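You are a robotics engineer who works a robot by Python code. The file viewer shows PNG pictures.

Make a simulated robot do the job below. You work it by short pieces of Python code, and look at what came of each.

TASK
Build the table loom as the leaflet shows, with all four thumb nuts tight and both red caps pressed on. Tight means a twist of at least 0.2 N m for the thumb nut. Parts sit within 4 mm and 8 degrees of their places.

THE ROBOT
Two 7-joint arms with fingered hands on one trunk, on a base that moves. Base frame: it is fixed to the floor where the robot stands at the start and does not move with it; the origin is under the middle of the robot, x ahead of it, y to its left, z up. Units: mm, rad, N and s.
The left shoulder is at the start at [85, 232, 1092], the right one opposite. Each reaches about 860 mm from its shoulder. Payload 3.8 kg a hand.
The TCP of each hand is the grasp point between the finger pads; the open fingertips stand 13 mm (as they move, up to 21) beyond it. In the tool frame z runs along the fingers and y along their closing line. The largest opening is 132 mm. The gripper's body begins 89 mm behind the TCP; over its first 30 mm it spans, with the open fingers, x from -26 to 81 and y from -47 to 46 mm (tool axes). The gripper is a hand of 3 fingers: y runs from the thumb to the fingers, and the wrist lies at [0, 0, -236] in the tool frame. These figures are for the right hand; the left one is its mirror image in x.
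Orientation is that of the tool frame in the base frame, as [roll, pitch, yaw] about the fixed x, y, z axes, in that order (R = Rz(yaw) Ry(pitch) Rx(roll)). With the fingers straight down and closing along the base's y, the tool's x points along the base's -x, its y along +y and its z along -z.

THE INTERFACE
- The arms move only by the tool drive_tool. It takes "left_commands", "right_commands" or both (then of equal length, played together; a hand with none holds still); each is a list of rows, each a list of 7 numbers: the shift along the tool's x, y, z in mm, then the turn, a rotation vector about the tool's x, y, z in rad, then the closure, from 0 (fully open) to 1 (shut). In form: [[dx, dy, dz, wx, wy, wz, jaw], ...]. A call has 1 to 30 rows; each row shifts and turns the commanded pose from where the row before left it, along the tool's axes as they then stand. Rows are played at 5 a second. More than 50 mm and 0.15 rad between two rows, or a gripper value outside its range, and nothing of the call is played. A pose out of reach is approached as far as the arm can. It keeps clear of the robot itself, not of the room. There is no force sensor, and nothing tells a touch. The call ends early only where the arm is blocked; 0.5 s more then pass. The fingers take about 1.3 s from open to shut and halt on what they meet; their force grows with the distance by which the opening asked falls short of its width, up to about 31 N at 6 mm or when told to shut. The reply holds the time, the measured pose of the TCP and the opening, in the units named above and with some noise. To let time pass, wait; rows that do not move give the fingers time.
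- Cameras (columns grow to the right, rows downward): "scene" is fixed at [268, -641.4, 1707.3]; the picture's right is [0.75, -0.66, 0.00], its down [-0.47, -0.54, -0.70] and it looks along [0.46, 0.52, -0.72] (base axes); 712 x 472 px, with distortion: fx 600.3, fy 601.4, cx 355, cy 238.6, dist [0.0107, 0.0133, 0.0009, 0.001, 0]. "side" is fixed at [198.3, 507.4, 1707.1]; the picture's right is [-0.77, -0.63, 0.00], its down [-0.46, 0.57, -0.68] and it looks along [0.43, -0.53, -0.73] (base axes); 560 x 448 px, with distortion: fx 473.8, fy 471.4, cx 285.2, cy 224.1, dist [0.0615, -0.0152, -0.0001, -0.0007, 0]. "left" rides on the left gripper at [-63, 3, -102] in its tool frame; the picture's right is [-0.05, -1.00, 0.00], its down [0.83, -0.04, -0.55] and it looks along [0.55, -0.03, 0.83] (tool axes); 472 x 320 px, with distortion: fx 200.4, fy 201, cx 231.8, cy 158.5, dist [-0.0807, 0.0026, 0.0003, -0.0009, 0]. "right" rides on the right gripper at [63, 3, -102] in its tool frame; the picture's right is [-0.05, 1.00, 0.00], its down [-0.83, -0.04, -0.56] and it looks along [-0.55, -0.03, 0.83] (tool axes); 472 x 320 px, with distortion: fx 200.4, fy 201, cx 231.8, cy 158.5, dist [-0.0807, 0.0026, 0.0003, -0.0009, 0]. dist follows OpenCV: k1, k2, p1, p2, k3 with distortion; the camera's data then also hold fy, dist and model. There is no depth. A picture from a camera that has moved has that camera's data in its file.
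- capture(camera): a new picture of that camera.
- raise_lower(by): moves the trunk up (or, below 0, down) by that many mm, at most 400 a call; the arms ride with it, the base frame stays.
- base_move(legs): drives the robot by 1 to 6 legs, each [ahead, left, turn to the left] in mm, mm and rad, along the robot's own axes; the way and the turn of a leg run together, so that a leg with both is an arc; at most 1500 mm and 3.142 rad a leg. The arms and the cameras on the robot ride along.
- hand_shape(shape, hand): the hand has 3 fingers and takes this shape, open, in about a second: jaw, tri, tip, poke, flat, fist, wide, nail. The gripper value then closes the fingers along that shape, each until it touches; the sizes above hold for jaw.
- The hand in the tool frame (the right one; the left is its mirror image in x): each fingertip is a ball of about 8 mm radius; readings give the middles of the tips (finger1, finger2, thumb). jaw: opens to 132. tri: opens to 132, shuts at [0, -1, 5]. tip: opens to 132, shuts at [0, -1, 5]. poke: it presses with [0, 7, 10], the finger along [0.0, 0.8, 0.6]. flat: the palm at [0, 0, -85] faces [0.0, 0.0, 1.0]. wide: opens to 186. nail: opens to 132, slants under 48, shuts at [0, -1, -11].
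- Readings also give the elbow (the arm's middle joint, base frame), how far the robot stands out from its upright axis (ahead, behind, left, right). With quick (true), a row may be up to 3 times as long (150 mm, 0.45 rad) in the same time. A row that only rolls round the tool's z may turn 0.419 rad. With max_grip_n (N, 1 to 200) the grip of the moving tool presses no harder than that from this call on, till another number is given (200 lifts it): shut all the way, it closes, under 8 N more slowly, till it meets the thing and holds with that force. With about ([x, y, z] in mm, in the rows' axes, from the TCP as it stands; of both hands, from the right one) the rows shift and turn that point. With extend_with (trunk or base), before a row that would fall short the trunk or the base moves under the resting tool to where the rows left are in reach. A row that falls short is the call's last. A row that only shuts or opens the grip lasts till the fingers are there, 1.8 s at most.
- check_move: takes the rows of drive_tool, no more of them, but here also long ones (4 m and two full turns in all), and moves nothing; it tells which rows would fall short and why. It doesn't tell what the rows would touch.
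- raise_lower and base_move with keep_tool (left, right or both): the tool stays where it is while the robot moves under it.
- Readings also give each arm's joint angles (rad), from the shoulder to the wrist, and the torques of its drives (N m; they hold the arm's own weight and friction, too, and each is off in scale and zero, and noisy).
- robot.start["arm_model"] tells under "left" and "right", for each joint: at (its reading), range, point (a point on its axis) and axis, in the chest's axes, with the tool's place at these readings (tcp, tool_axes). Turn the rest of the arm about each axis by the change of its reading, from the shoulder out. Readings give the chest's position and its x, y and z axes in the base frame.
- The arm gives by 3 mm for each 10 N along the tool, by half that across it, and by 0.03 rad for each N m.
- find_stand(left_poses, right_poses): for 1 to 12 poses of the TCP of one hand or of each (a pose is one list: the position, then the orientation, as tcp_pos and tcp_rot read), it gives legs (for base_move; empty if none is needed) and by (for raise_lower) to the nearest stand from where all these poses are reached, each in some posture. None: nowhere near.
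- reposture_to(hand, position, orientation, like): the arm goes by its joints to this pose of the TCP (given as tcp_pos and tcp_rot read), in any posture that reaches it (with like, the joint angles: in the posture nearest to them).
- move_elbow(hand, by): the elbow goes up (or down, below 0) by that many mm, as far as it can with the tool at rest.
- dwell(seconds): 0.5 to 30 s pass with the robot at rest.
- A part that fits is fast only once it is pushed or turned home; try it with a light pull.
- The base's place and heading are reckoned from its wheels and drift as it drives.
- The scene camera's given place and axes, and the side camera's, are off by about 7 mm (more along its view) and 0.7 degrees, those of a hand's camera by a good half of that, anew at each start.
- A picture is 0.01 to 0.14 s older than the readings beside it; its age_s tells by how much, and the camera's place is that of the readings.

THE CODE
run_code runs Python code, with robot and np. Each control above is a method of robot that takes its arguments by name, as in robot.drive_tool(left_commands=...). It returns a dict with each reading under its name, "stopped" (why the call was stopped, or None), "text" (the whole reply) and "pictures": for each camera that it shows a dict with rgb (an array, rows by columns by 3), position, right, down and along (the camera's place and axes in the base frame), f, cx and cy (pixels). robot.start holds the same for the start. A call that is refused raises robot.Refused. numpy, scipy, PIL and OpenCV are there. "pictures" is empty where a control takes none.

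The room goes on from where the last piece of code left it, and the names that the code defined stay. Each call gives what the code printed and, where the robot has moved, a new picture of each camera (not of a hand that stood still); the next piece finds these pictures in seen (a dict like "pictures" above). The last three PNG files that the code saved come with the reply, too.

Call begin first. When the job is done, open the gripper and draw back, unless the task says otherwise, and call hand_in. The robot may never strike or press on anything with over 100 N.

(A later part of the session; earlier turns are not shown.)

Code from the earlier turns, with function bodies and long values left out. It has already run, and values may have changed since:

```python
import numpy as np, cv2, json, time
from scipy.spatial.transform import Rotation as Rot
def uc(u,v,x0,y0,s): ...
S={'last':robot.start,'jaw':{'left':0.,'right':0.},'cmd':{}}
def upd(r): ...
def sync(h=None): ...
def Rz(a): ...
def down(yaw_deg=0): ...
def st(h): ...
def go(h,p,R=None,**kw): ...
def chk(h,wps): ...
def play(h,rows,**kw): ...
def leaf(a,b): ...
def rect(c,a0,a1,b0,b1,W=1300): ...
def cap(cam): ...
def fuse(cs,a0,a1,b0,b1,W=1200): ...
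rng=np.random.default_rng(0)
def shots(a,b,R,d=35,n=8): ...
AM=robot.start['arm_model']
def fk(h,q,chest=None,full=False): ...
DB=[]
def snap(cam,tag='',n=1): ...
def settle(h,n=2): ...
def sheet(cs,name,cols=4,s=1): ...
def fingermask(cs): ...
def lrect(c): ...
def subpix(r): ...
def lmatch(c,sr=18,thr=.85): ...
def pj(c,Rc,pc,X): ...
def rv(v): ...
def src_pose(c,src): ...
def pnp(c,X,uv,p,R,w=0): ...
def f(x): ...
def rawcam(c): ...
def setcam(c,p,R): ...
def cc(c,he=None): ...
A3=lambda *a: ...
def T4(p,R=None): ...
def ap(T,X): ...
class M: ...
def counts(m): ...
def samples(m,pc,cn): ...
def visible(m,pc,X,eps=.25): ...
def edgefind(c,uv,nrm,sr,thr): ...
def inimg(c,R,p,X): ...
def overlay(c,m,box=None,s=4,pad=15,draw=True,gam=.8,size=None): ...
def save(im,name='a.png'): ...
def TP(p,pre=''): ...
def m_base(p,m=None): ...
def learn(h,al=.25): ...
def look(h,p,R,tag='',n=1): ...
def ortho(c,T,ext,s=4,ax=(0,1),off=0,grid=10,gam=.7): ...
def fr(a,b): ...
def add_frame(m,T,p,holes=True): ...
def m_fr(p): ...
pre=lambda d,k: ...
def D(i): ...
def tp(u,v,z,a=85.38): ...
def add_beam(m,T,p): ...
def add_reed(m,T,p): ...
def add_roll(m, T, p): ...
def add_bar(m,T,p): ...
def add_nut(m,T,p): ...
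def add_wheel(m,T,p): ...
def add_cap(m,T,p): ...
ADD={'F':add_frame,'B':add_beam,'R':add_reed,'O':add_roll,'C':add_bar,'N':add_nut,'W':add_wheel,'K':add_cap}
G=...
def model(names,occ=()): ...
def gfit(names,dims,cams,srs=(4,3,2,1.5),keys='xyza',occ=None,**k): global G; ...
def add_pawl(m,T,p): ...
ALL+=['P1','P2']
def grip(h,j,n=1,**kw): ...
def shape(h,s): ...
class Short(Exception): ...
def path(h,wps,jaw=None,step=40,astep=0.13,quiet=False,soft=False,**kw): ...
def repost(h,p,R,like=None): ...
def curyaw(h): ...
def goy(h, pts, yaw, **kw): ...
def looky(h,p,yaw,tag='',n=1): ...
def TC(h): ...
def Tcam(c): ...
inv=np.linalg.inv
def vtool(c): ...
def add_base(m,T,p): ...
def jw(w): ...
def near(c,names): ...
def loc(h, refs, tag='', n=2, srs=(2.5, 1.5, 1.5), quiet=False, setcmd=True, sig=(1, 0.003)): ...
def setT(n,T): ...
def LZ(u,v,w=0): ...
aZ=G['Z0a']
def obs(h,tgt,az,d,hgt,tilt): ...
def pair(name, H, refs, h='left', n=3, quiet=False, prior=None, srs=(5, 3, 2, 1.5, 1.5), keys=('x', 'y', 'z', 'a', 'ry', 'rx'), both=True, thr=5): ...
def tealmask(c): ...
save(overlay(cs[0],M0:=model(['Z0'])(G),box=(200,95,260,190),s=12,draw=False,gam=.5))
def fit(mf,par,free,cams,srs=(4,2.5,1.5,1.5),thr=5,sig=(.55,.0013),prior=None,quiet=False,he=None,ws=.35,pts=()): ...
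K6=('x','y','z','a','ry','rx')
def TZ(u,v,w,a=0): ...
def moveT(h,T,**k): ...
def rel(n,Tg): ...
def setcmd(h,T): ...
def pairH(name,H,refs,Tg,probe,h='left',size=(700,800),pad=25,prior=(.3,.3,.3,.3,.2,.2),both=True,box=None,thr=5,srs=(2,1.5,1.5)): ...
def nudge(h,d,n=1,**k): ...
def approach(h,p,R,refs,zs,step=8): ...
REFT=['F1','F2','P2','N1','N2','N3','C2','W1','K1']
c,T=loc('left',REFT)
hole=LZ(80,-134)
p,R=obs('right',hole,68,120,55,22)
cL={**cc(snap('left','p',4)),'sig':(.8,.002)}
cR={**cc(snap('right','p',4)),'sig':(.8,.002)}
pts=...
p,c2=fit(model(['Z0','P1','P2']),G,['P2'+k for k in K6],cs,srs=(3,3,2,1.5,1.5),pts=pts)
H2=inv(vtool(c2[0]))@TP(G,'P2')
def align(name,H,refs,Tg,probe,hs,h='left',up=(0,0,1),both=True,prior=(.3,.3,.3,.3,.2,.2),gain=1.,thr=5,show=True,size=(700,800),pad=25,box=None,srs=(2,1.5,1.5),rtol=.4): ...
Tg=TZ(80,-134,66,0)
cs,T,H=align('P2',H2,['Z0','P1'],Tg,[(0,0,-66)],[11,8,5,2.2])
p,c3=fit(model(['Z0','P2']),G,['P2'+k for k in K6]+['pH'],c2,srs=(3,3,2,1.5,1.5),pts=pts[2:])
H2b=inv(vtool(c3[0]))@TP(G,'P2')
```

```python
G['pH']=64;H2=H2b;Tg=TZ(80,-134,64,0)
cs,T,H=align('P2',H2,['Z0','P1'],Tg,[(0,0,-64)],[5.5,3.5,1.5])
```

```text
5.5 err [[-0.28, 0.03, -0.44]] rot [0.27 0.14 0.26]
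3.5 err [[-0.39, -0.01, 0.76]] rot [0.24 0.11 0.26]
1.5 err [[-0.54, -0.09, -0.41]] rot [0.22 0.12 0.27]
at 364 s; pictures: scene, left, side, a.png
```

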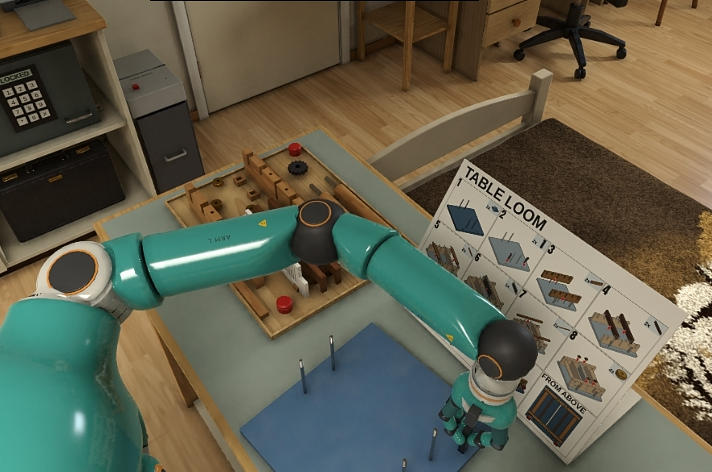

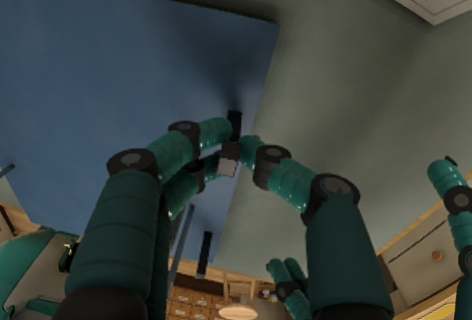

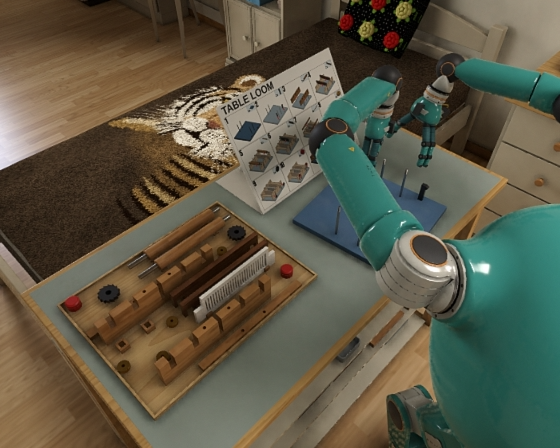

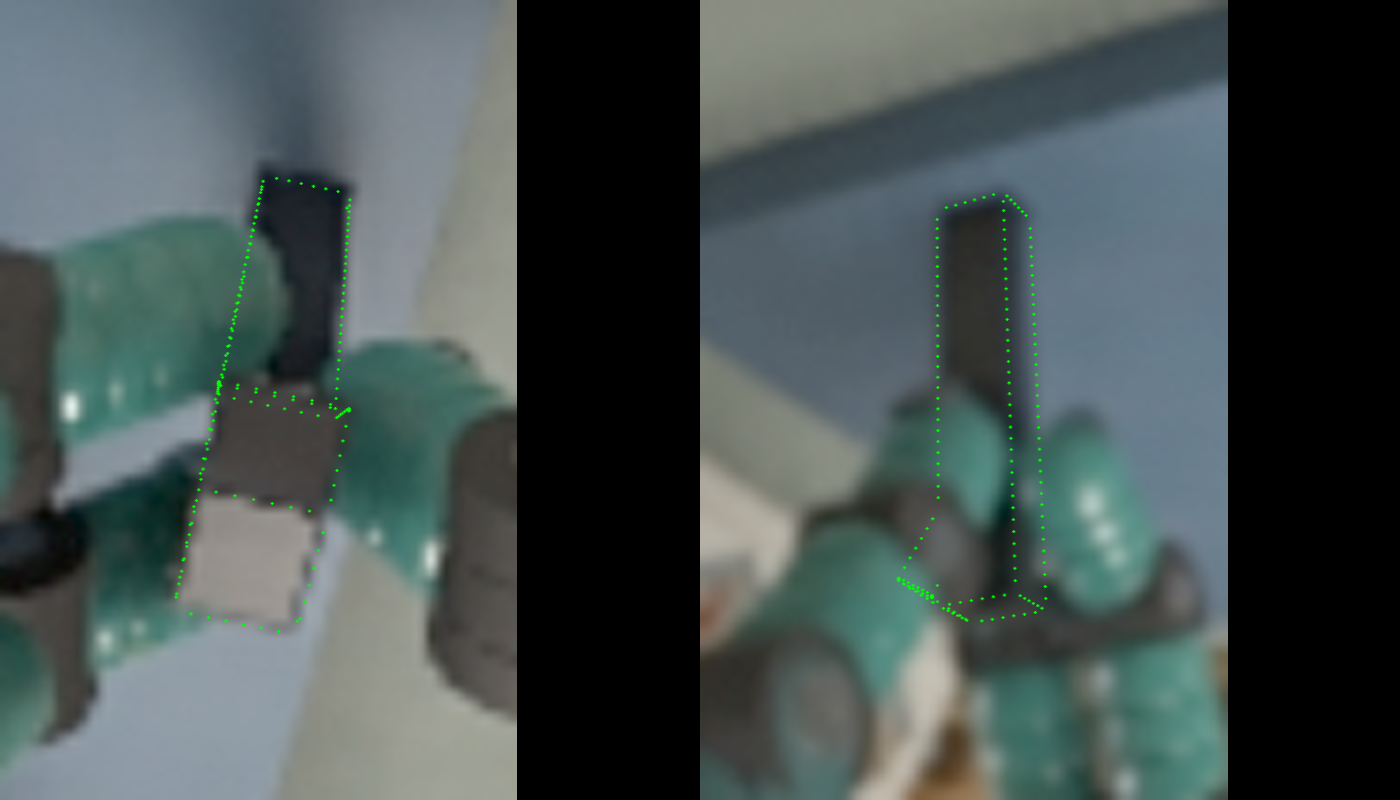

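```python
def insert(name,H,refs,Tg,probe,zs,h='left',up=(0,0,1),both=True,lim=1.2,prior=(.4,.4,1,.3,.3,.3),show=True,size=(600,800),pad=25,box=None,thr=5):
    up=np.array(up,float)
    for z in zs:
        want=T4(up*z)@Tg
        moveT(h,want@inv(H),step=1.6,quiet=True);settle(h,1)
        cs,T,H_=pair(name,H,refs,h=h,prior=prior,srs=(2.5,1.5,1.5),quiet=True,both=both,thr=thr)
        E=inv(want)@TP(G,name);e=ap(E,probe)-np.array(probe);lag=(ap(TP(G,name),probe)-ap(want,probe))@up
        print(z,'err',np.round(e,2).tolist(),'rot',np.degrees(Rot.from_matrix(E[:3,:3]).as_rotvec()),'tool',T[:3,3]-S['cmd'][h][0],'slip',H_[:3,3]-H[:3,3],'tq',S['last'][h+'_joint torques'][:4])
        if lag.max()>lim: print('held up');break
    if show: sheet([overlay(c,model([name],refs)(G),size=size,gam=.6,pad=pad,box=box) for c in cs],'a.png',len(cs))
    return cs,T,H_
cs,T,H=insert('P2',H2,['Z0','P1'],Tg,[(0,0,-64)],[-1,-3.5,-6,-9,-12,-14.5])
```

```text
-1 err [[0.66, 0.58, 0.34]] rot [0.16 0.   0.24] tool [ 0.42  0.43 -0.47] slip [-0.21  0.03 -0.81] tq [19.04, 4.65, 5.27, -0.61]
-3.5 err [[0.25, 0.46, -0.5]] rot [0.22 0.07 0.28] tool [ 0.33  0.32 -0.62] slip [ 0.04 -0.04 -0.11] tq [18.86, 4.83, 4.66, -0.59]
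-6 err [[0.17, 0.5, -0.14]] rot [0.19 0.07 0.3 ] tool [ 0.24  0.38 -0.25] slip [ 0.02 -0.03 -0.11] tq [19.24, 4.46, 4.85, -0.83]
-9 err [[0.38, 0.43, 0.55]] rot [ 0.19 -0.02  0.34] tool [0.23 0.3  0.2 ] slip [-0.11 -0.03 -0.34] tq [18.9, 4.74, 4.91, -0.91]
-12 err [[0.23, 0.31, 0.24]] rot [ 0.13 -0.01  0.24] tool [ 0.09  0.24 -0.16] slip [-0.11 -0.02 -0.4 ] tq [18.91, 5.04, 4.82, -0.4]
-14.5 err [[-0.21, 0.68, 2.24]] rot [-0.1   0.01  0.27] tool [-0.16  0.79  1.2 ] slip [ 0.07  0.1  -1.03] tq [17.43, 4.65, 4.03, -0.77]
held up
at 370 s; pictures: scene, left, side, a.png
```

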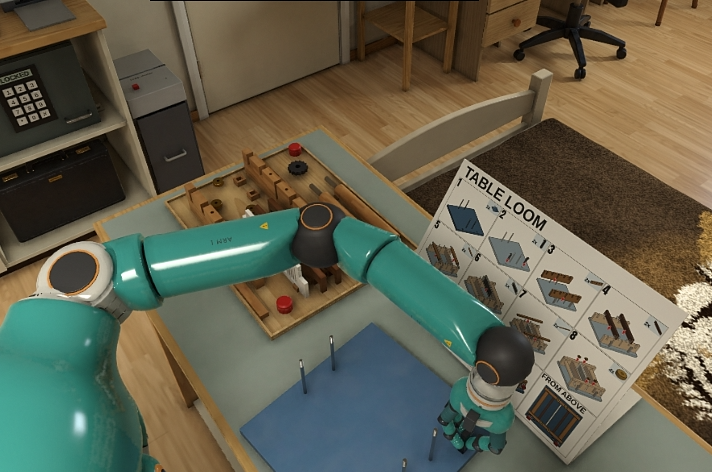

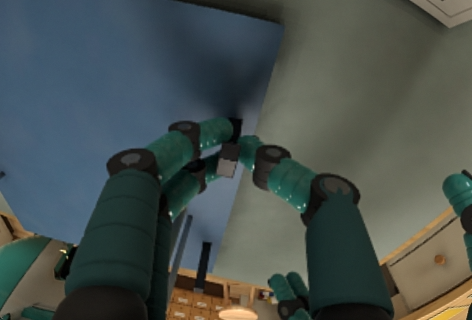

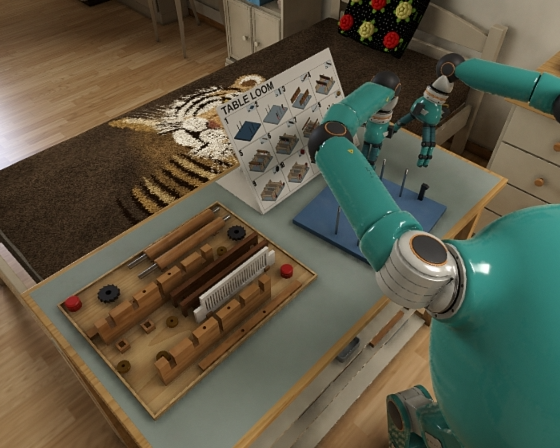

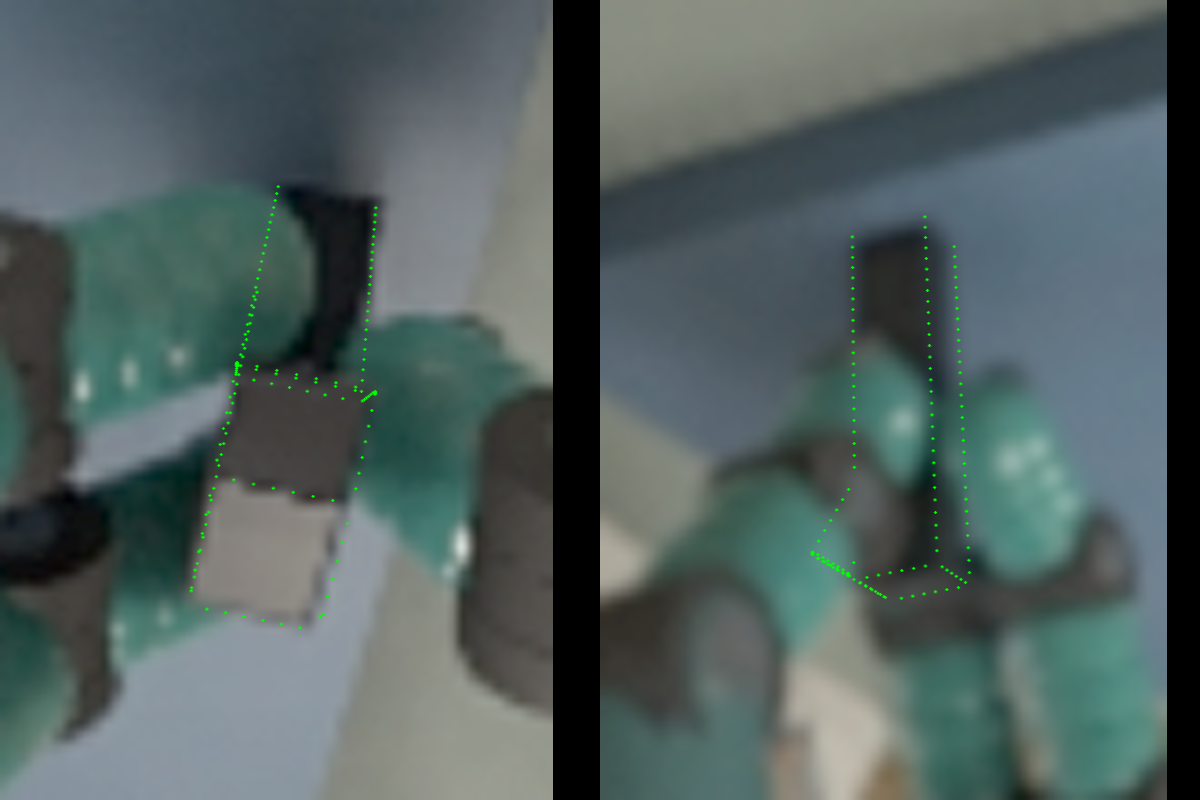

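```python
moveT('left',T4([0,0,-12.3])@Tg@inv(H2),quiet=True);grip('left',jw(26),3);nudge('left',[0,0,40],4);settle('left')
setT('P2',TZ(80,-134,52,0));ALL.append('P2')
cs=[cc(snap(k,'chk',3)) for k in('left','right')]
_,cs=fit(model(['Z0','P2']),G,['P2'+k for k in K6],cs,srs=(3,2,1.5));print(TZ(80,-134,52,0)[:3,3])
sheet([overlay(c,model(['P2'],['Z0'])(G),size=(500,600),gam=.6,pad=25) for c in cs],'b.png',2)
go('left',S['cmd']['left'][0]*[1,1,0]+[0,0,980],quiet=True)
go('right',S['cmd']['right'][0]+[-30,-30,60],quiet=True);goy('right',[400,-600,980],40)
goy('left',[[670,-100,980],[660,100,960],[G['F1x'],G['F1y'],930]],G['F1a'])
grip('left',jw(29),2)
REFT=['F1','F2','R1','B1','C1','N2','N3','K2']
c,T=approach('left',[G['F1x'],G['F1y'],867],down(G['F1a']),REFT,[45,28,12,0])
save(overlay(c,model(REFT)(G),box=(0,0,472,320),s=3))
```

```text
P2x=662.18(0.23) P2y=-440.39(0.19) P2z=871.21(0.26) P2a=-0.73(0.78) P2ry=-1.81(0.61) P2rx=0.85(0.37) | med 0.22 [208, 210]
[ 663.26 -440.13  871.  ]
right pos [ 398.8 -599.7  978.1] err [-1.2  0.3 -1.9] [-0.15 -0.05 -0.15] w 132.0 q [ 2.27  1.38 -1.48  1.91  1.93 -1.6  -1.86] t 377.6
NOTE ['left hand out of reach, approached as far as the arm can: row 18 (row 18: joint 2 at its end (1 is at the shoulder); short by 33.0 mm and 0.07 rad)']
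STOPPED None
left pos [642.5 159.7 941.8] err [0. 0. 0.] [0. 0. 0.] w 26.1 q [ 2.05  2.56 -1.55  2.11 -1.29  1.62  0.47] t 381.5
Traceback (most recent call last):
  File "code50", line 9, in <module>
    goy('left',[[670,-100,980],[660,100,960],[G['F1x'],G['F1y'],930]],G['F1a'])
    ~~~^^^^^^^^^^^^^^^^^^^^^^^^^^^^^^^^^^^^^^^^^^^^^^^^^^^^^^^^^^^^^^^^^^^^^^^^
  File "code29", line 14, in goy
    return path(h,w,**kw)
  File "code28", line 8, in path
    if S['bad'] and not soft: raise Short(h)
                              ^^^^^^^^^^^^^^
Short: left
at 381 s; pictures: scene, right, left, side, b.png
```

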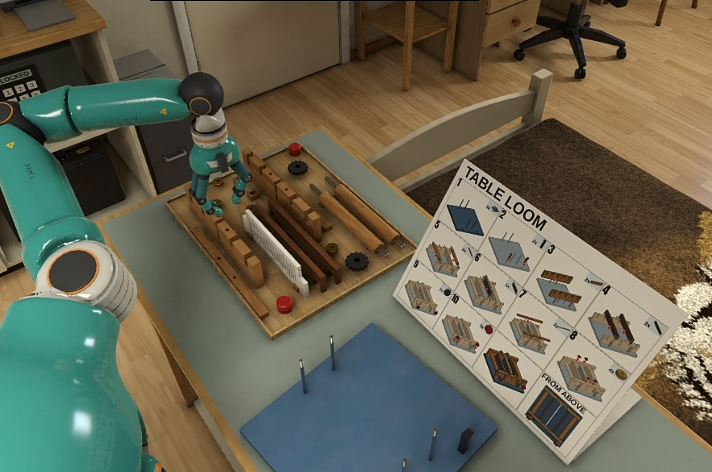

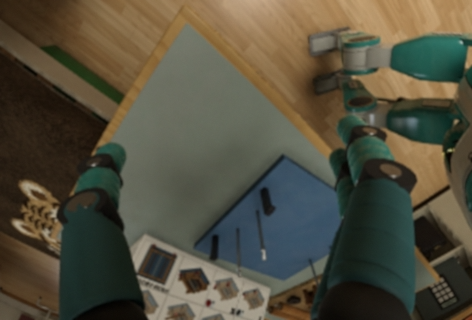

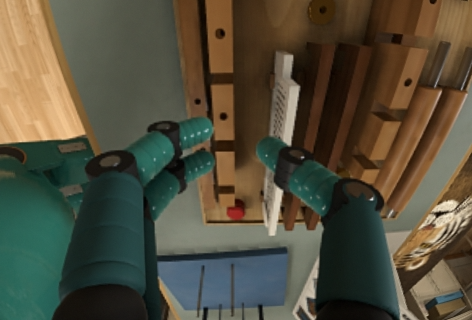

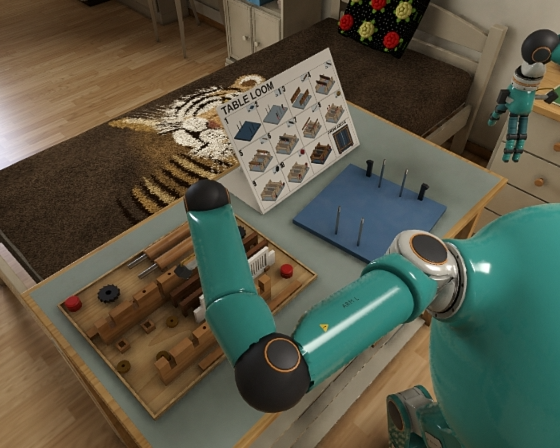

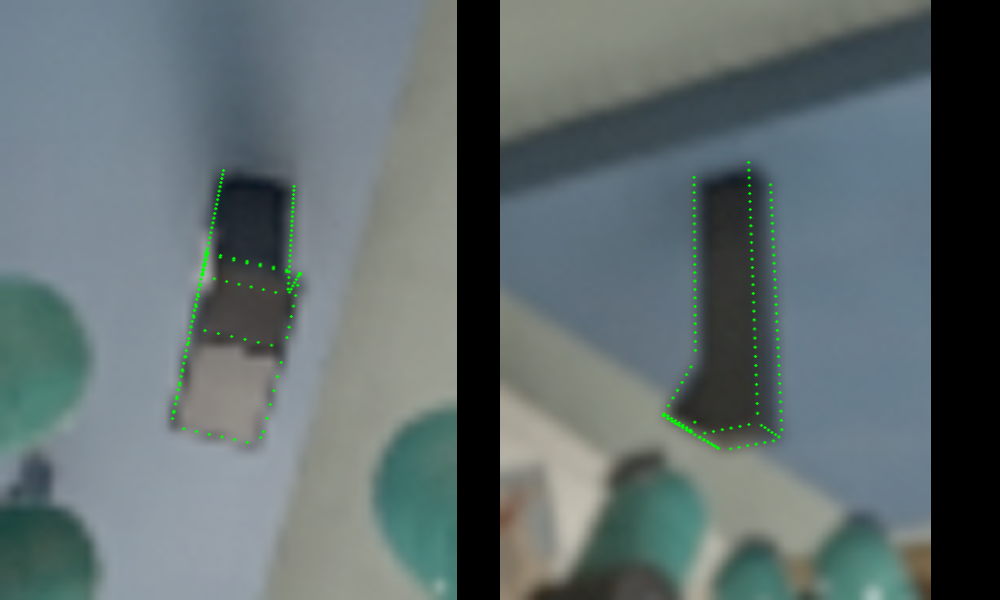

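```python
print(S['last']['left_elbow'])
r=upd(robot.move_elbow(hand='left',by=90));print(r['text'].split('\n')[0],r['left_elbow'],r['left_joint angles'])
chk('left',[([G['F1x'],G['F1y'],930],down(G['F1a'])),([G['F1x'],G['F1y'],867],down(G['F1a'])),([G['F1x'],G['F1y'],1000],down(G['F1a']))])
chk('left',[([597,122,930],down(G['F1a'])),([597,122,820],down(G['F1a']))])
```

```text
[384.0, 305.1, 1155.5]
clock: 382.1 [381.6, 304.7, 1158.6] [2.021, 2.56, -1.539, 2.112, -1.286, 1.607, 0.463]
left hand would fall short: row 1, 2, 3 (row 1: joint 2 at its end (1 is at the shoulder); short by 30.0 mm and 0.052 rad; another posture of the arm reaches the last pose; with extend_with the robot looks for a place from which the rows are in reach)
left fingertips at the last pose, as now bent (base frame): [[616.0, 200.0, 994.0], [615.0, 176.0, 994.0], [657.0, 184.0, 995.0]]
left hand would fall short: row 1, 2 (row 1: joint 2 at its end (1 is at the shoulder); short by 57.0 mm and 0.07 rad; another posture of the arm reaches the last pose; with extend_with the robot looks for a place from which the rows are in reach)
left fingertips at the last pose, as now bent (base frame): [[578.0, 134.0, 814.0], [577.0, 110.0, 814.0], [619.0, 119.0, 815.0]]
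at 382 s; pictures: scene, side
```

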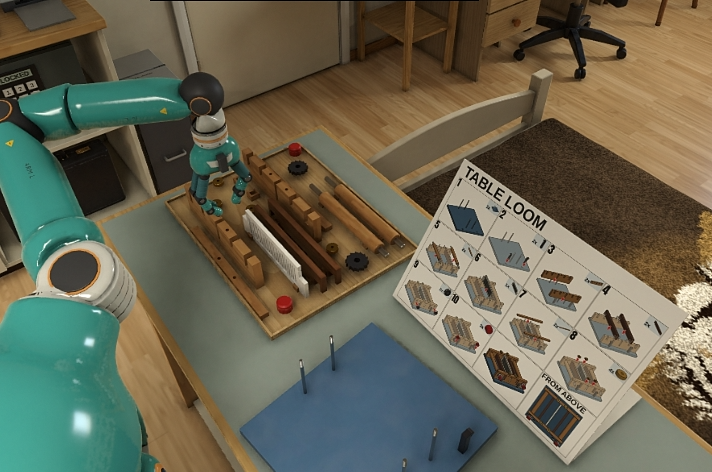

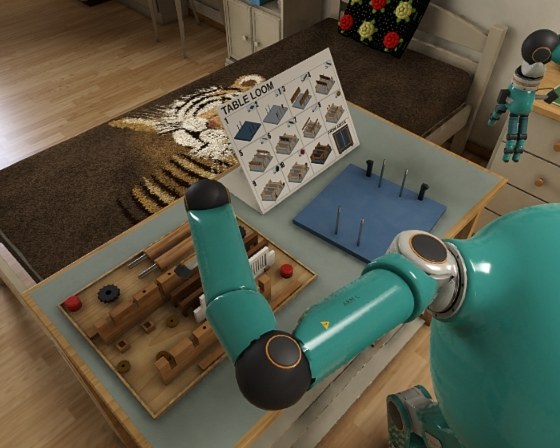

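```python
def ik(h,p,R,q0,chest=None,it=80,null=.15):
    lim=np.array(AM[h]['range']);q=np.clip(np.array(q0,float),lim[:,0]+.02,lim[:,1]-.02)
    for k in range(it):
        pf_,Rf,pts_,axs=fk(h,q,chest,True)
        e=np.r_[(np.array(p)-pf_)/300,Rot.from_matrix(R@Rf.T).as_rotvec()]
        J=np.vstack([np.cross(axs,pf_-pts_).T/300,axs.T]);Jp=J.T@inv(J@J.T+1e-3*np.eye(6))
        g=np.exp(-(q-lim[:,0])/.25)-np.exp(-(lim[:,1]-q)/.25)
        dq=Jp@e+(np.eye(7)-Jp@J)@g*(null if k<it-12 else 0);dq*=min(1,.3/(abs(dq).max()+1e-9))
        q=np.clip(q+dq,lim[:,0],lim[:,1])
    pf_,Rf,pts_,_=fk(h,q,chest,True)
    ok=np.linalg.norm(pf_-p)<1.5 and Rot.from_matrix(R@Rf.T).magnitude()<.01
    return q,ok,min((q-lim[:,0]).min(),(lim[:,1]-q).min()),pts_[3]
def iks(h,p,R,n=25,chest=None,pr=True):
    lim=np.array(AM[h]['range']);out=[]
    for i in range(n):
        q,ok,mg,el=ik(h,p,R,rng.uniform(lim[:,0],lim[:,1]) if i else S['last'][h+'_joint angles'],chest)
        if ok and not any(abs(q-o[0]).max()<.35 for o in out): out.append((q,mg,el))
    out.sort(key=lambda o:-o[1])
    if pr:
        for q,mg,el in out: print('  q',q,'margin %.2f'%mg,'elbow',el.round())
    return out
for p in([G['F1x'],G['F1y'],867],[G['F1x'],G['F1y'],990],[597,122,822]):
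    print(p);iks('left',p,down(85.4))
```

```text
[634.5431434894234, 187.99130664252323, 867]
  q [ 2.36  0.73  1.91  2.12  1.34  1.21 -1.74] margin 0.40 elbow [ 630.  -94. 1202.]
  q [ 2.32  0.72  1.9   2.12 -1.78 -1.25  1.4 ] margin 0.39 elbow [ 633.  -97. 1192.]
  q [-0.74  1.18  1.23  2.09 -1.53  1.65  0.54] margin 0.36 elbow [ 377.  337. 1078.]
  q [-0.73  1.18  1.23  2.09  1.61 -1.66 -2.6 ] margin 0.35 elbow [ 377.  337. 1077.]
[634.5431434894234, 187.99130664252323, 990]
  q [ 2.46  0.67  1.56  2.02  1.1   1.49 -1.65] margin 0.50 elbow [ 608. -110. 1238.]
  q [ 2.42  0.67  1.55  2.02 -2.02 -1.52  1.48] margin 0.49 elbow [ 612. -110. 1229.]
  q [-0.9   1.28  1.66  1.97 -1.3   1.88  0.55] margin 0.13 elbow [ 390.  330. 1130.]
  q [-0.88  1.28  1.65  1.97  1.84 -1.89 -2.59] margin 0.12 elbow [ 391.  330. 1127.]
[597, 122, 822]
  q [-0.68  1.2   1.04  2.32 -1.63  1.55  0.81] margin 0.19 elbow [ 387.  335. 1065.]
  q [-0.68  1.2   1.04  2.32  1.51 -1.56 -2.33] margin 0.19 elbow [ 387.  335. 1063.]
  q [ 2.5   0.66  2.13  2.36  1.48  0.93 -1.81] margin 0.16 elbow [ 606. -119. 1235.]
  q [ 2.32  0.55  2.07  2.36 -1.6  -1.15  1.32] margin 0.15 elbow [ 615. -151. 1180.]
  q [ 2.19  0.48  2.01  2.37  1.59  1.31 -1.83] margin 0.15 elbow [ 618. -166. 1136.]
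  q [ 1.43  2.5  -1.6   2.38 -1.39  0.9   0.69] margin 0.07 elbow [ 407.  266. 1239.]
  q [ 1.3   2.5  -1.52  2.38  1.8  -0.83 -2.47] margin 0.07 elbow [ 413.  253. 1254.]
at 382 s; pictures: none, as the robot has not moved
```

```python
r=S['last'];bx=np.array(r['robot x, y, heading']);cp0=np.array(r['chest position']);cR0=np.array(r['chest axes']).T
def chest_at(x,y,a):
    Rr=Rz(a-bx[2]);return np.array([x,y,0])+Rr@(cp0-[bx[0],bx[1],0]),Rr@cR0
tg={'F1':([634,188,867],85),'F1u':([634,188,990],85),'C1':([597,122,822],85),'C2':([832,219,822],85),'O2':([907,50,825],85),'N1':([729,361,820],85),'zr':([583,-420,990],2),'zl':([574,-200,880],2),'on':([460,-314,870],92),'of':([696,-305,870],92),'tr':([640,-60,1000],40)}
for st_ in[(134,-150,-.614),(134,-150,-.35),(150,-150,-.35),(150,-110,-.35),(150,-190,-.45),(150,-100,-.25),(150,-130,-.42)]:
    ch=chest_at(*st_);o=[]
    for k,(p,y) in tg.items():
        q,ok,mg,el=ik('left',np.array(p,float),down(y),[2,1.6,-1.4,1.7,-1.3,1.5,np.radians(y)-.4],ch,it=60);o.append(f'{k}:{mg:.2f}/{q[3]:.1f}' if ok else k+':--')
    print(st_,' '.join(o))
```

```text
(134, -150, -0.614) F1:-- F1u:-- C1:0.06/2.4 C2:0.59/1.2 O2:0.66/1.0 N1:0.34/1.3 zr:0.44/1.5 zl:0.20/2.3 on:0.29/2.2 of:0.59/1.7 tr:0.29/2.2
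(134, -150, -0.35) F1:0.41/2.1 F1u:0.37/2.0 C1:0.23/2.3 C2:0.66/1.1 O2:0.55/0.6 N1:0.64/1.2 zr:0.42/1.1 zl:0.44/2.1 on:0.53/2.0 of:0.57/1.3 tr:0.35/2.0
(150, -150, -0.35) F1:0.37/2.1 F1u:0.33/2.0 C1:0.17/2.3 C2:0.68/1.2 O2:0.58/0.8 N1:0.58/1.3 zr:0.43/1.2 zl:0.40/2.1 on:0.51/2.0 of:0.58/1.4 tr:0.35/2.0
(150, -110, -0.35) F1:0.33/2.2 F1u:0.35/2.1 C1:0.14/2.4 C2:0.68/1.2 O2:0.57/0.8 N1:0.58/1.5 zr:0.39/0.9 zl:0.51/2.0 on:0.65/1.9 of:0.57/1.2 tr:0.37/2.0
(150, -190, -0.45) F1:0.15/2.1 F1u:0.10/2.0 C1:0.18/2.3 C2:0.74/1.1 O2:0.62/0.9 N1:0.50/1.2 zr:0.46/1.5 zl:0.21/2.3 on:0.27/2.2 of:0.59/1.6 tr:0.29/2.2
(150, -100, -0.25) F1:0.38/2.1 F1u:0.30/2.0 C1:0.20/2.3 C2:0.64/1.2 O2:0.43/0.5 N1:0.73/1.4 zr:0.32/0.5 zl:0.61/1.9 on:0.64/1.7 of:0.54/1.0 tr:0.41/1.9
(150, -130, -0.42) F1:0.28/2.2 F1u:0.24/2.1 C1:0.12/2.4 C2:0.72/1.3 O2:0.60/0.9 N1:0.48/1.4 zr:0.43/1.2 zl:0.38/2.1 on:0.52/2.0 of:0.58/1.4 tr:0.34/2.1
at 382 s; pictures: none, as the robot has not moved
```

```python
r=upd(robot.base_move(legs=[[15,-2,0.25]]));sync();S['stand']=3;print(r['stopped'],r['robot x, y, heading'],r['left_tcp_pos'],r['right_tcp_pos'])
go('right',[400,-620,980],down(40))
def reanchor(ids,names,srs=(7,4,2.5,1.5,1.5)):
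    cs=[cc(DB[i]) for i in ids];ctr=np.mean([c['position'] for c in cs],0)*[1,1,0]
    def Tw(p): return T4(ctr+[p['gx'],p['gy'],0],Rz(np.radians(p['ga'])))@T4(-ctr)
    def mf(p):
        m=M()
        for n in names: ADD[n[0]](m,Tw(p)@TP(G,n),G)
        return m
    p,c2=fit(mf,dict(gx=0,gy=0,ga=0),['gx','gy','ga'],cs,srs=srs)
    for n in set(k[:2] for k in G if len(k)==3 and k[2]=='x' and k[0].isupper()): setT(n,Tw(p)@TP(G,n))
    print(np.round(p['_dx'].reshape(-1,6)[:,:3],1).tolist());return c2
ids=[looky('left',p,y,'re') for p,y in[([650,170,950],85),([720,120,950],85),([720,100,950],0),([600,-280,960],0),([580,-330,960],90),([660,60,950],85)]]
c2=reanchor(ids,ALL);aZ=G['Z0a'];print([G['Z0'+k] for k in 'xyza'])
sheet([overlay(c,model(ALL)(G),size=(630,430),box=(0,0,472,320)) for c in c2],'a.png',3)
```

```text
None [144.7, -156.5, -0.358] [560.6, 268.4, 942.0] [516.3, -527.0, 978.3]
right pos [ 399.5 -620.8  978.7] err [-0.5 -0.8 -1.3] [-0.03 -0.02 -0.03] w 132.0 q [ 2.2   1.84 -1.43  2.12  1.94 -1.65 -1.85] t 384.7
gx=0.16(0.24) gy=-0.47(0.24) ga=-0.08(0.03) | med 0.28 [1439, 1127, 1126, 365, 108, 1049]
[[0.6, -0.2, 0.1], [0.2, -0.0, 0.3], [-0.3, 0.2, 0.0], [0.2, 0.1, -0.2], [-0.2, 0.5, -0.1], [-0.5, -0.6, 0.5]]
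[np.float64(577.8472117274521), np.float64(-309.6728406610784), np.float64(819.0025892308969), np.float64(2.144767800127141)]
at 400 s; pictures: scene, right, left, side, a.png
```

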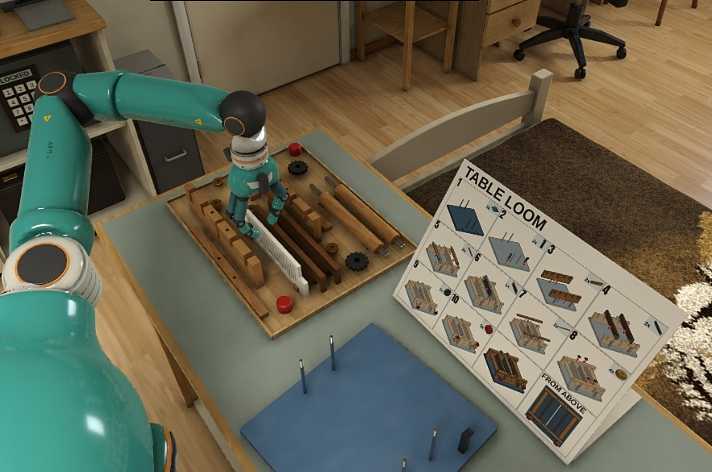

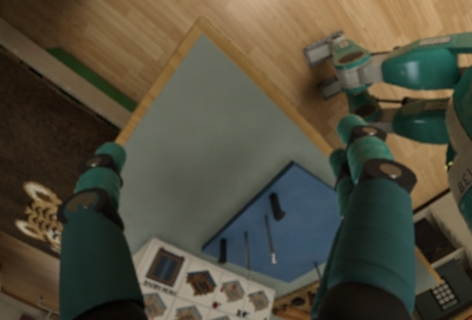

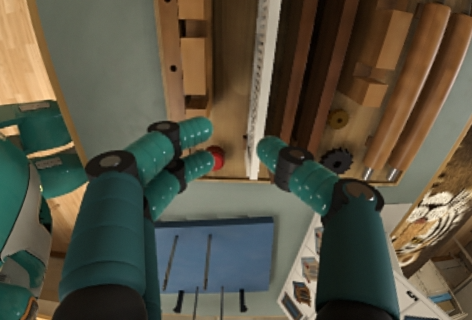

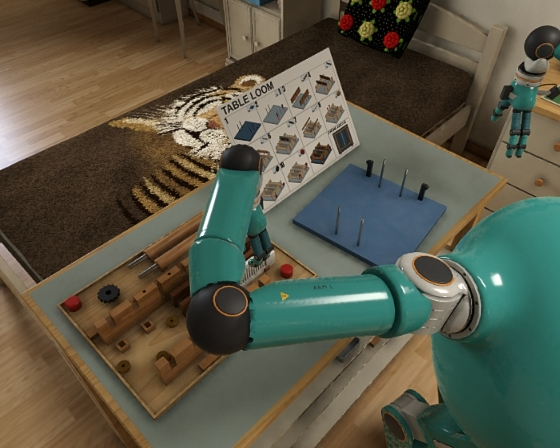

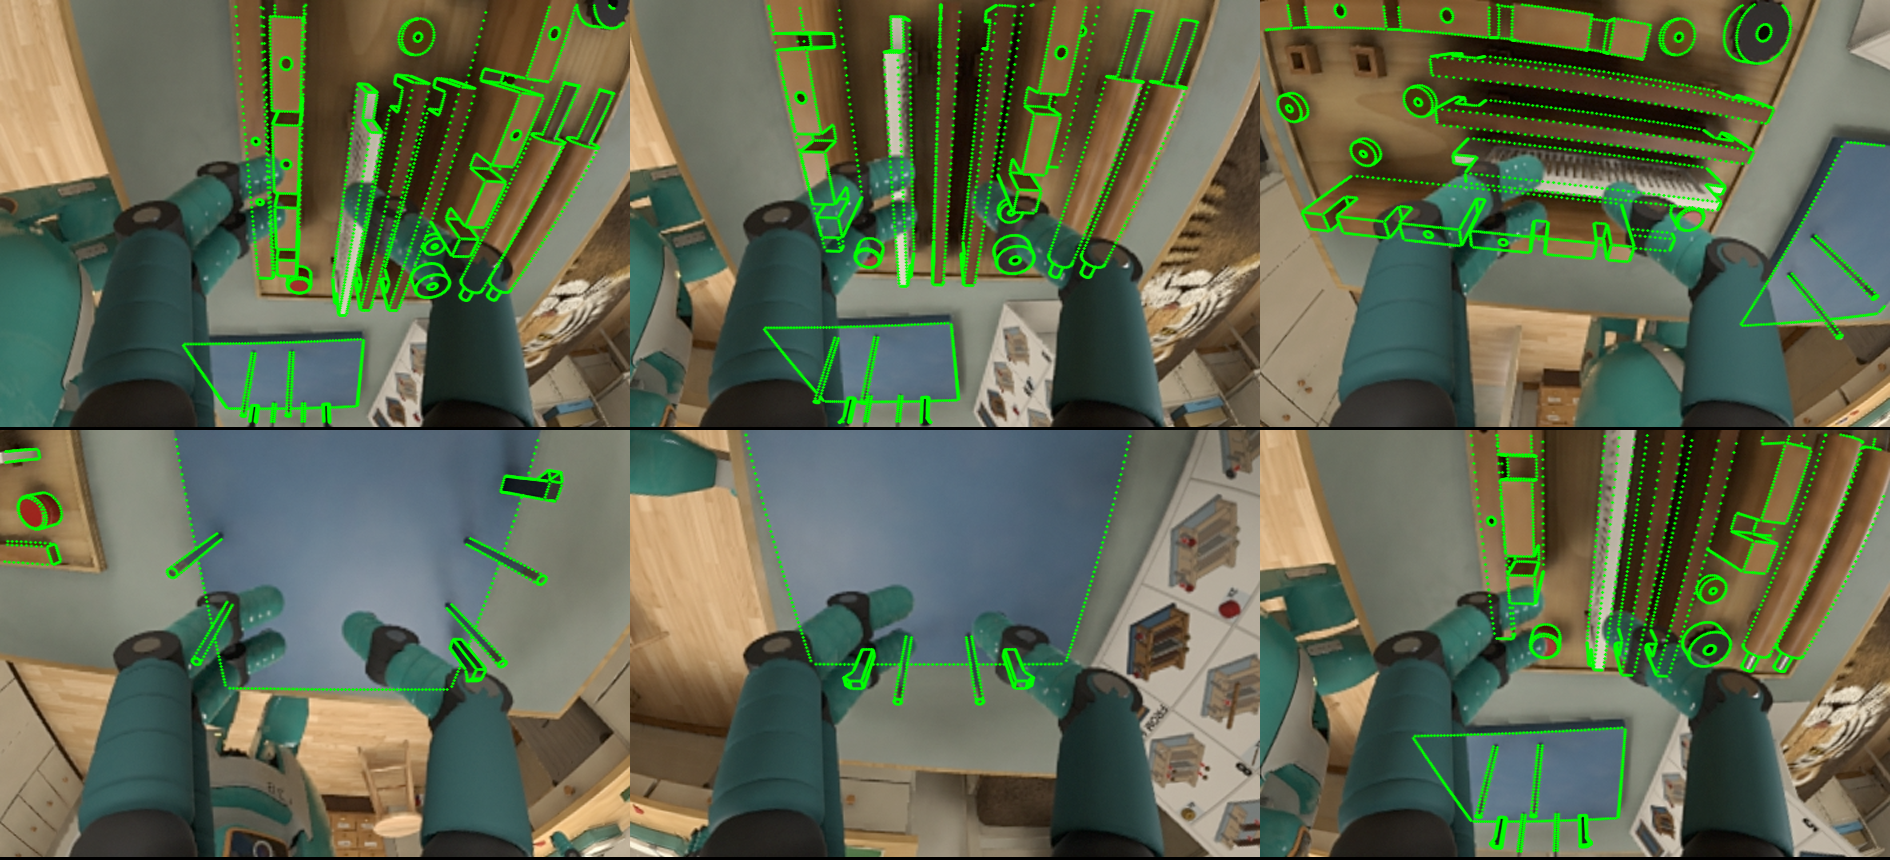

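```python
goy('left',[G['F1x'],G['F1y'],935],G['F1a'])
grip('left',jw(30),2)
REFT=['F1','F2','R1','B1','C1','N2','N3','K2']
c,T=approach('left',[G['F1x'],G['F1y'],867],down(G['F1a']),REFT,[45,28,12,0]);st('left')
save(overlay(c,model(REFT)(G),box=(0,0,472,320),s=3))
```

```text
left pos [637.3 188.5 933.1] err [ 2.37  0.92 -1.9 ] [-0.18 -0.08 -0.07] w 26.1 q [ 2.05  2.24 -1.55  2.06 -1.3   1.55  0.53] t 401.3
45 off [-0.03  0.73 -1.  ] [-0.06 -0.17 -0.09]
28 off [-0.72  0.3  -0.24] [-0.04 -0.19 -0.12]
12 off [-0.04 -1.26 -0.29] [-0.09 -0.14 -0.12]
0 off [-0.15  0.04 -0.12] [ 0.   -0.09 -0.12]
left pos [635.3 187.5 868.2] err [ 0.46 -0.1   1.27] [-0.01 -0.15 -0.07] w 29.6 q [ 1.94  2.21 -1.68  2.1  -1.38  1.32  0.54] t 406.9
at 407 s; pictures: scene, left, side, a.png
```

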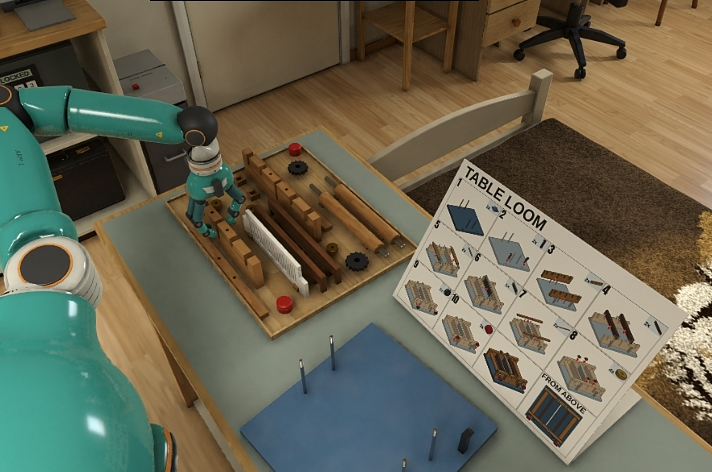

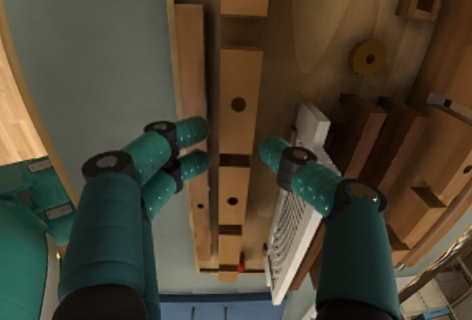

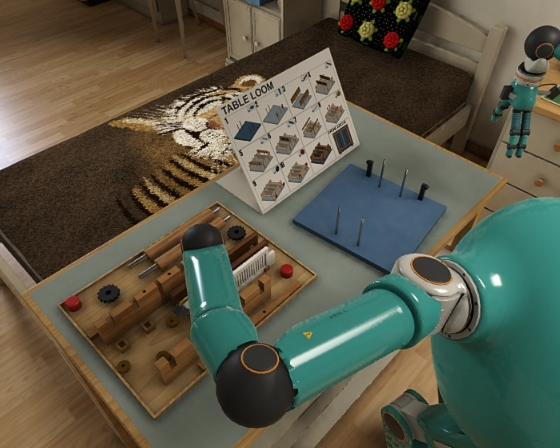

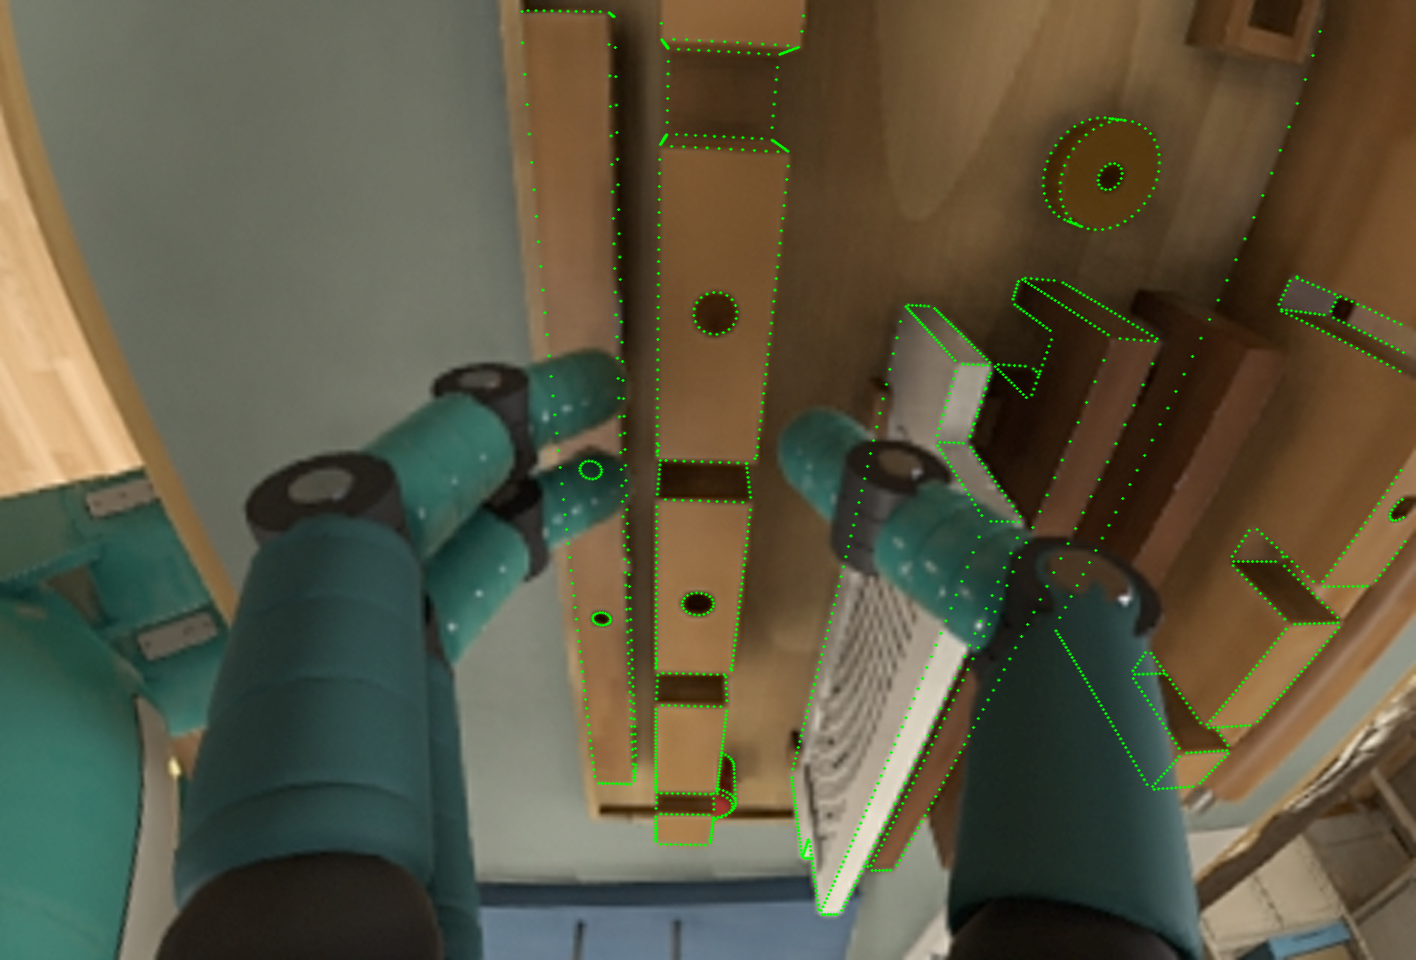

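```python
H0=inv(T)@TP(G,'F1')
r=grip('left',1,3,max_grip_n=8);print(r['left_gripper_width'],r['left_fingertips'])
r=grip('left',1,3,max_grip_n=25);print(r['left_gripper_width'],r['left_fingertips'])
REFT.remove('F1');ALL.remove('F1')
def Hs(H): return np.r_[H[:3,3],Rot.from_matrix(np.diag([-1,1,-1])@H[:3,:3]).as_euler('xyz',degrees=True)]
cs,T,H=pair('F1',H0,REFT,both=False);print(Hs(H0),Hs(H))
nudge('left',[0,0,12],4);settle('left')
cs,T,H=pair('F1',H,REFT,both=False);print(Hs(H),S['last']['left_fingertips'])
save(overlay(cs[0],model(['F1'])(G),box=(0,0,472,320),s=3))
```

```text
13.8 [[-12.6, 15.2, 5.3], [11.8, 14.4, 5.3], [0.4, -14.5, 4.3]]
11.4 [[-11.9, 9.1, 2.9], [11.8, 8.2, 3.4], [0.0, -11.1, 3.6]]
F1x=635.01(0.09) F1y=187.26(0.11) F1z=878.61(0.30) F1a=85.50(0.05) F1ry=-0.27(0.17) F1rx=3.21(0.13) | med 0.2 [628]
[  0.03  -0.17 -10.4    0.09   0.01   0.12] [  0.2    0.05 -12.39   3.33  -0.24   0.3 ]
F1x=635.29(0.10) F1y=187.13(0.11) F1z=891.80(0.26) F1a=85.51(0.05) F1ry=-0.19(0.15) F1rx=3.23(0.13) | med 0.2 [633]
[  0.2    0.01 -12.48   3.32  -0.21   0.32] [[-11.9, 9.1, 2.9], [11.8, 8.2, 3.4], [0.2, -12.0, 2.9]]
at 411 s; pictures: scene, left, side, a.png
```

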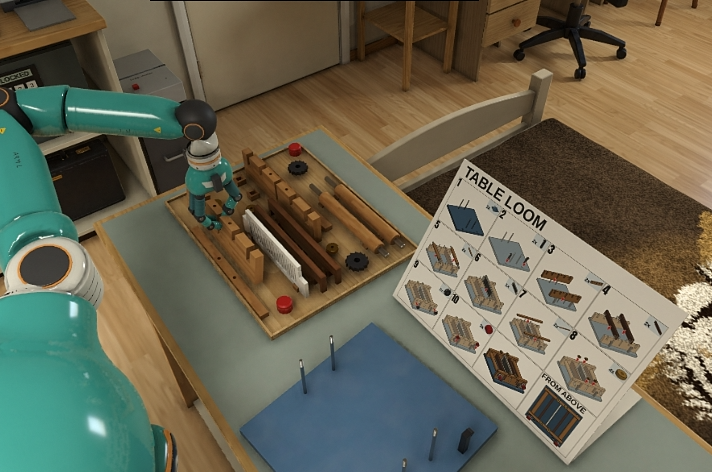

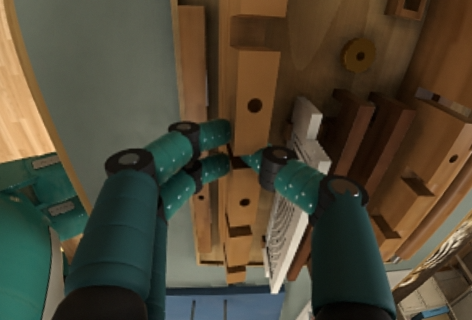

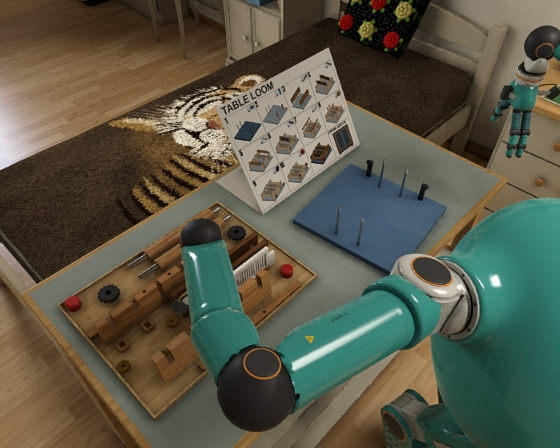

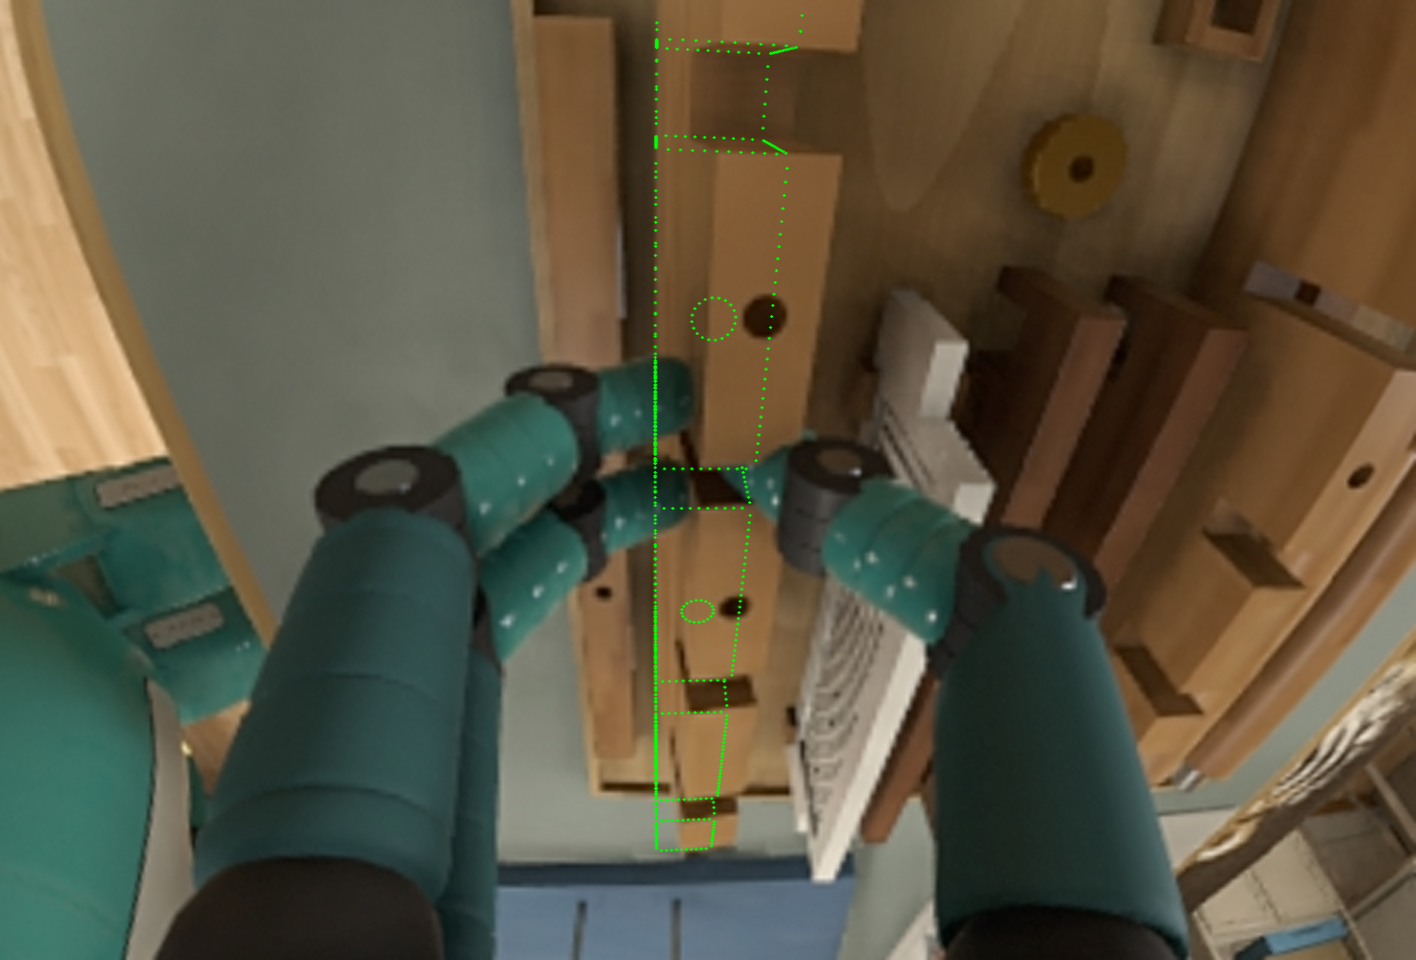

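```python
Hi=T4([0,-7,0])@H0
cs,T,H=pair('F1',Hi,REFT,both=False,prior=(4,4,2,3,3,6));print(Hs(H))
save(overlay(cs[0],model(['F1'])(G),box=(120,0,352,300),s=4))
```

```text
F1x=643.18(0.10) F1y=186.52(0.11) F1z=889.64(0.27) F1a=85.12(0.06) F1ry=0.72(0.15) F1rx=-2.14(0.15) | med 0.28 [727]
[  0.15  -7.89 -10.34  -2.03   0.69  -0.07]
at 411 s; pictures: a.png
```

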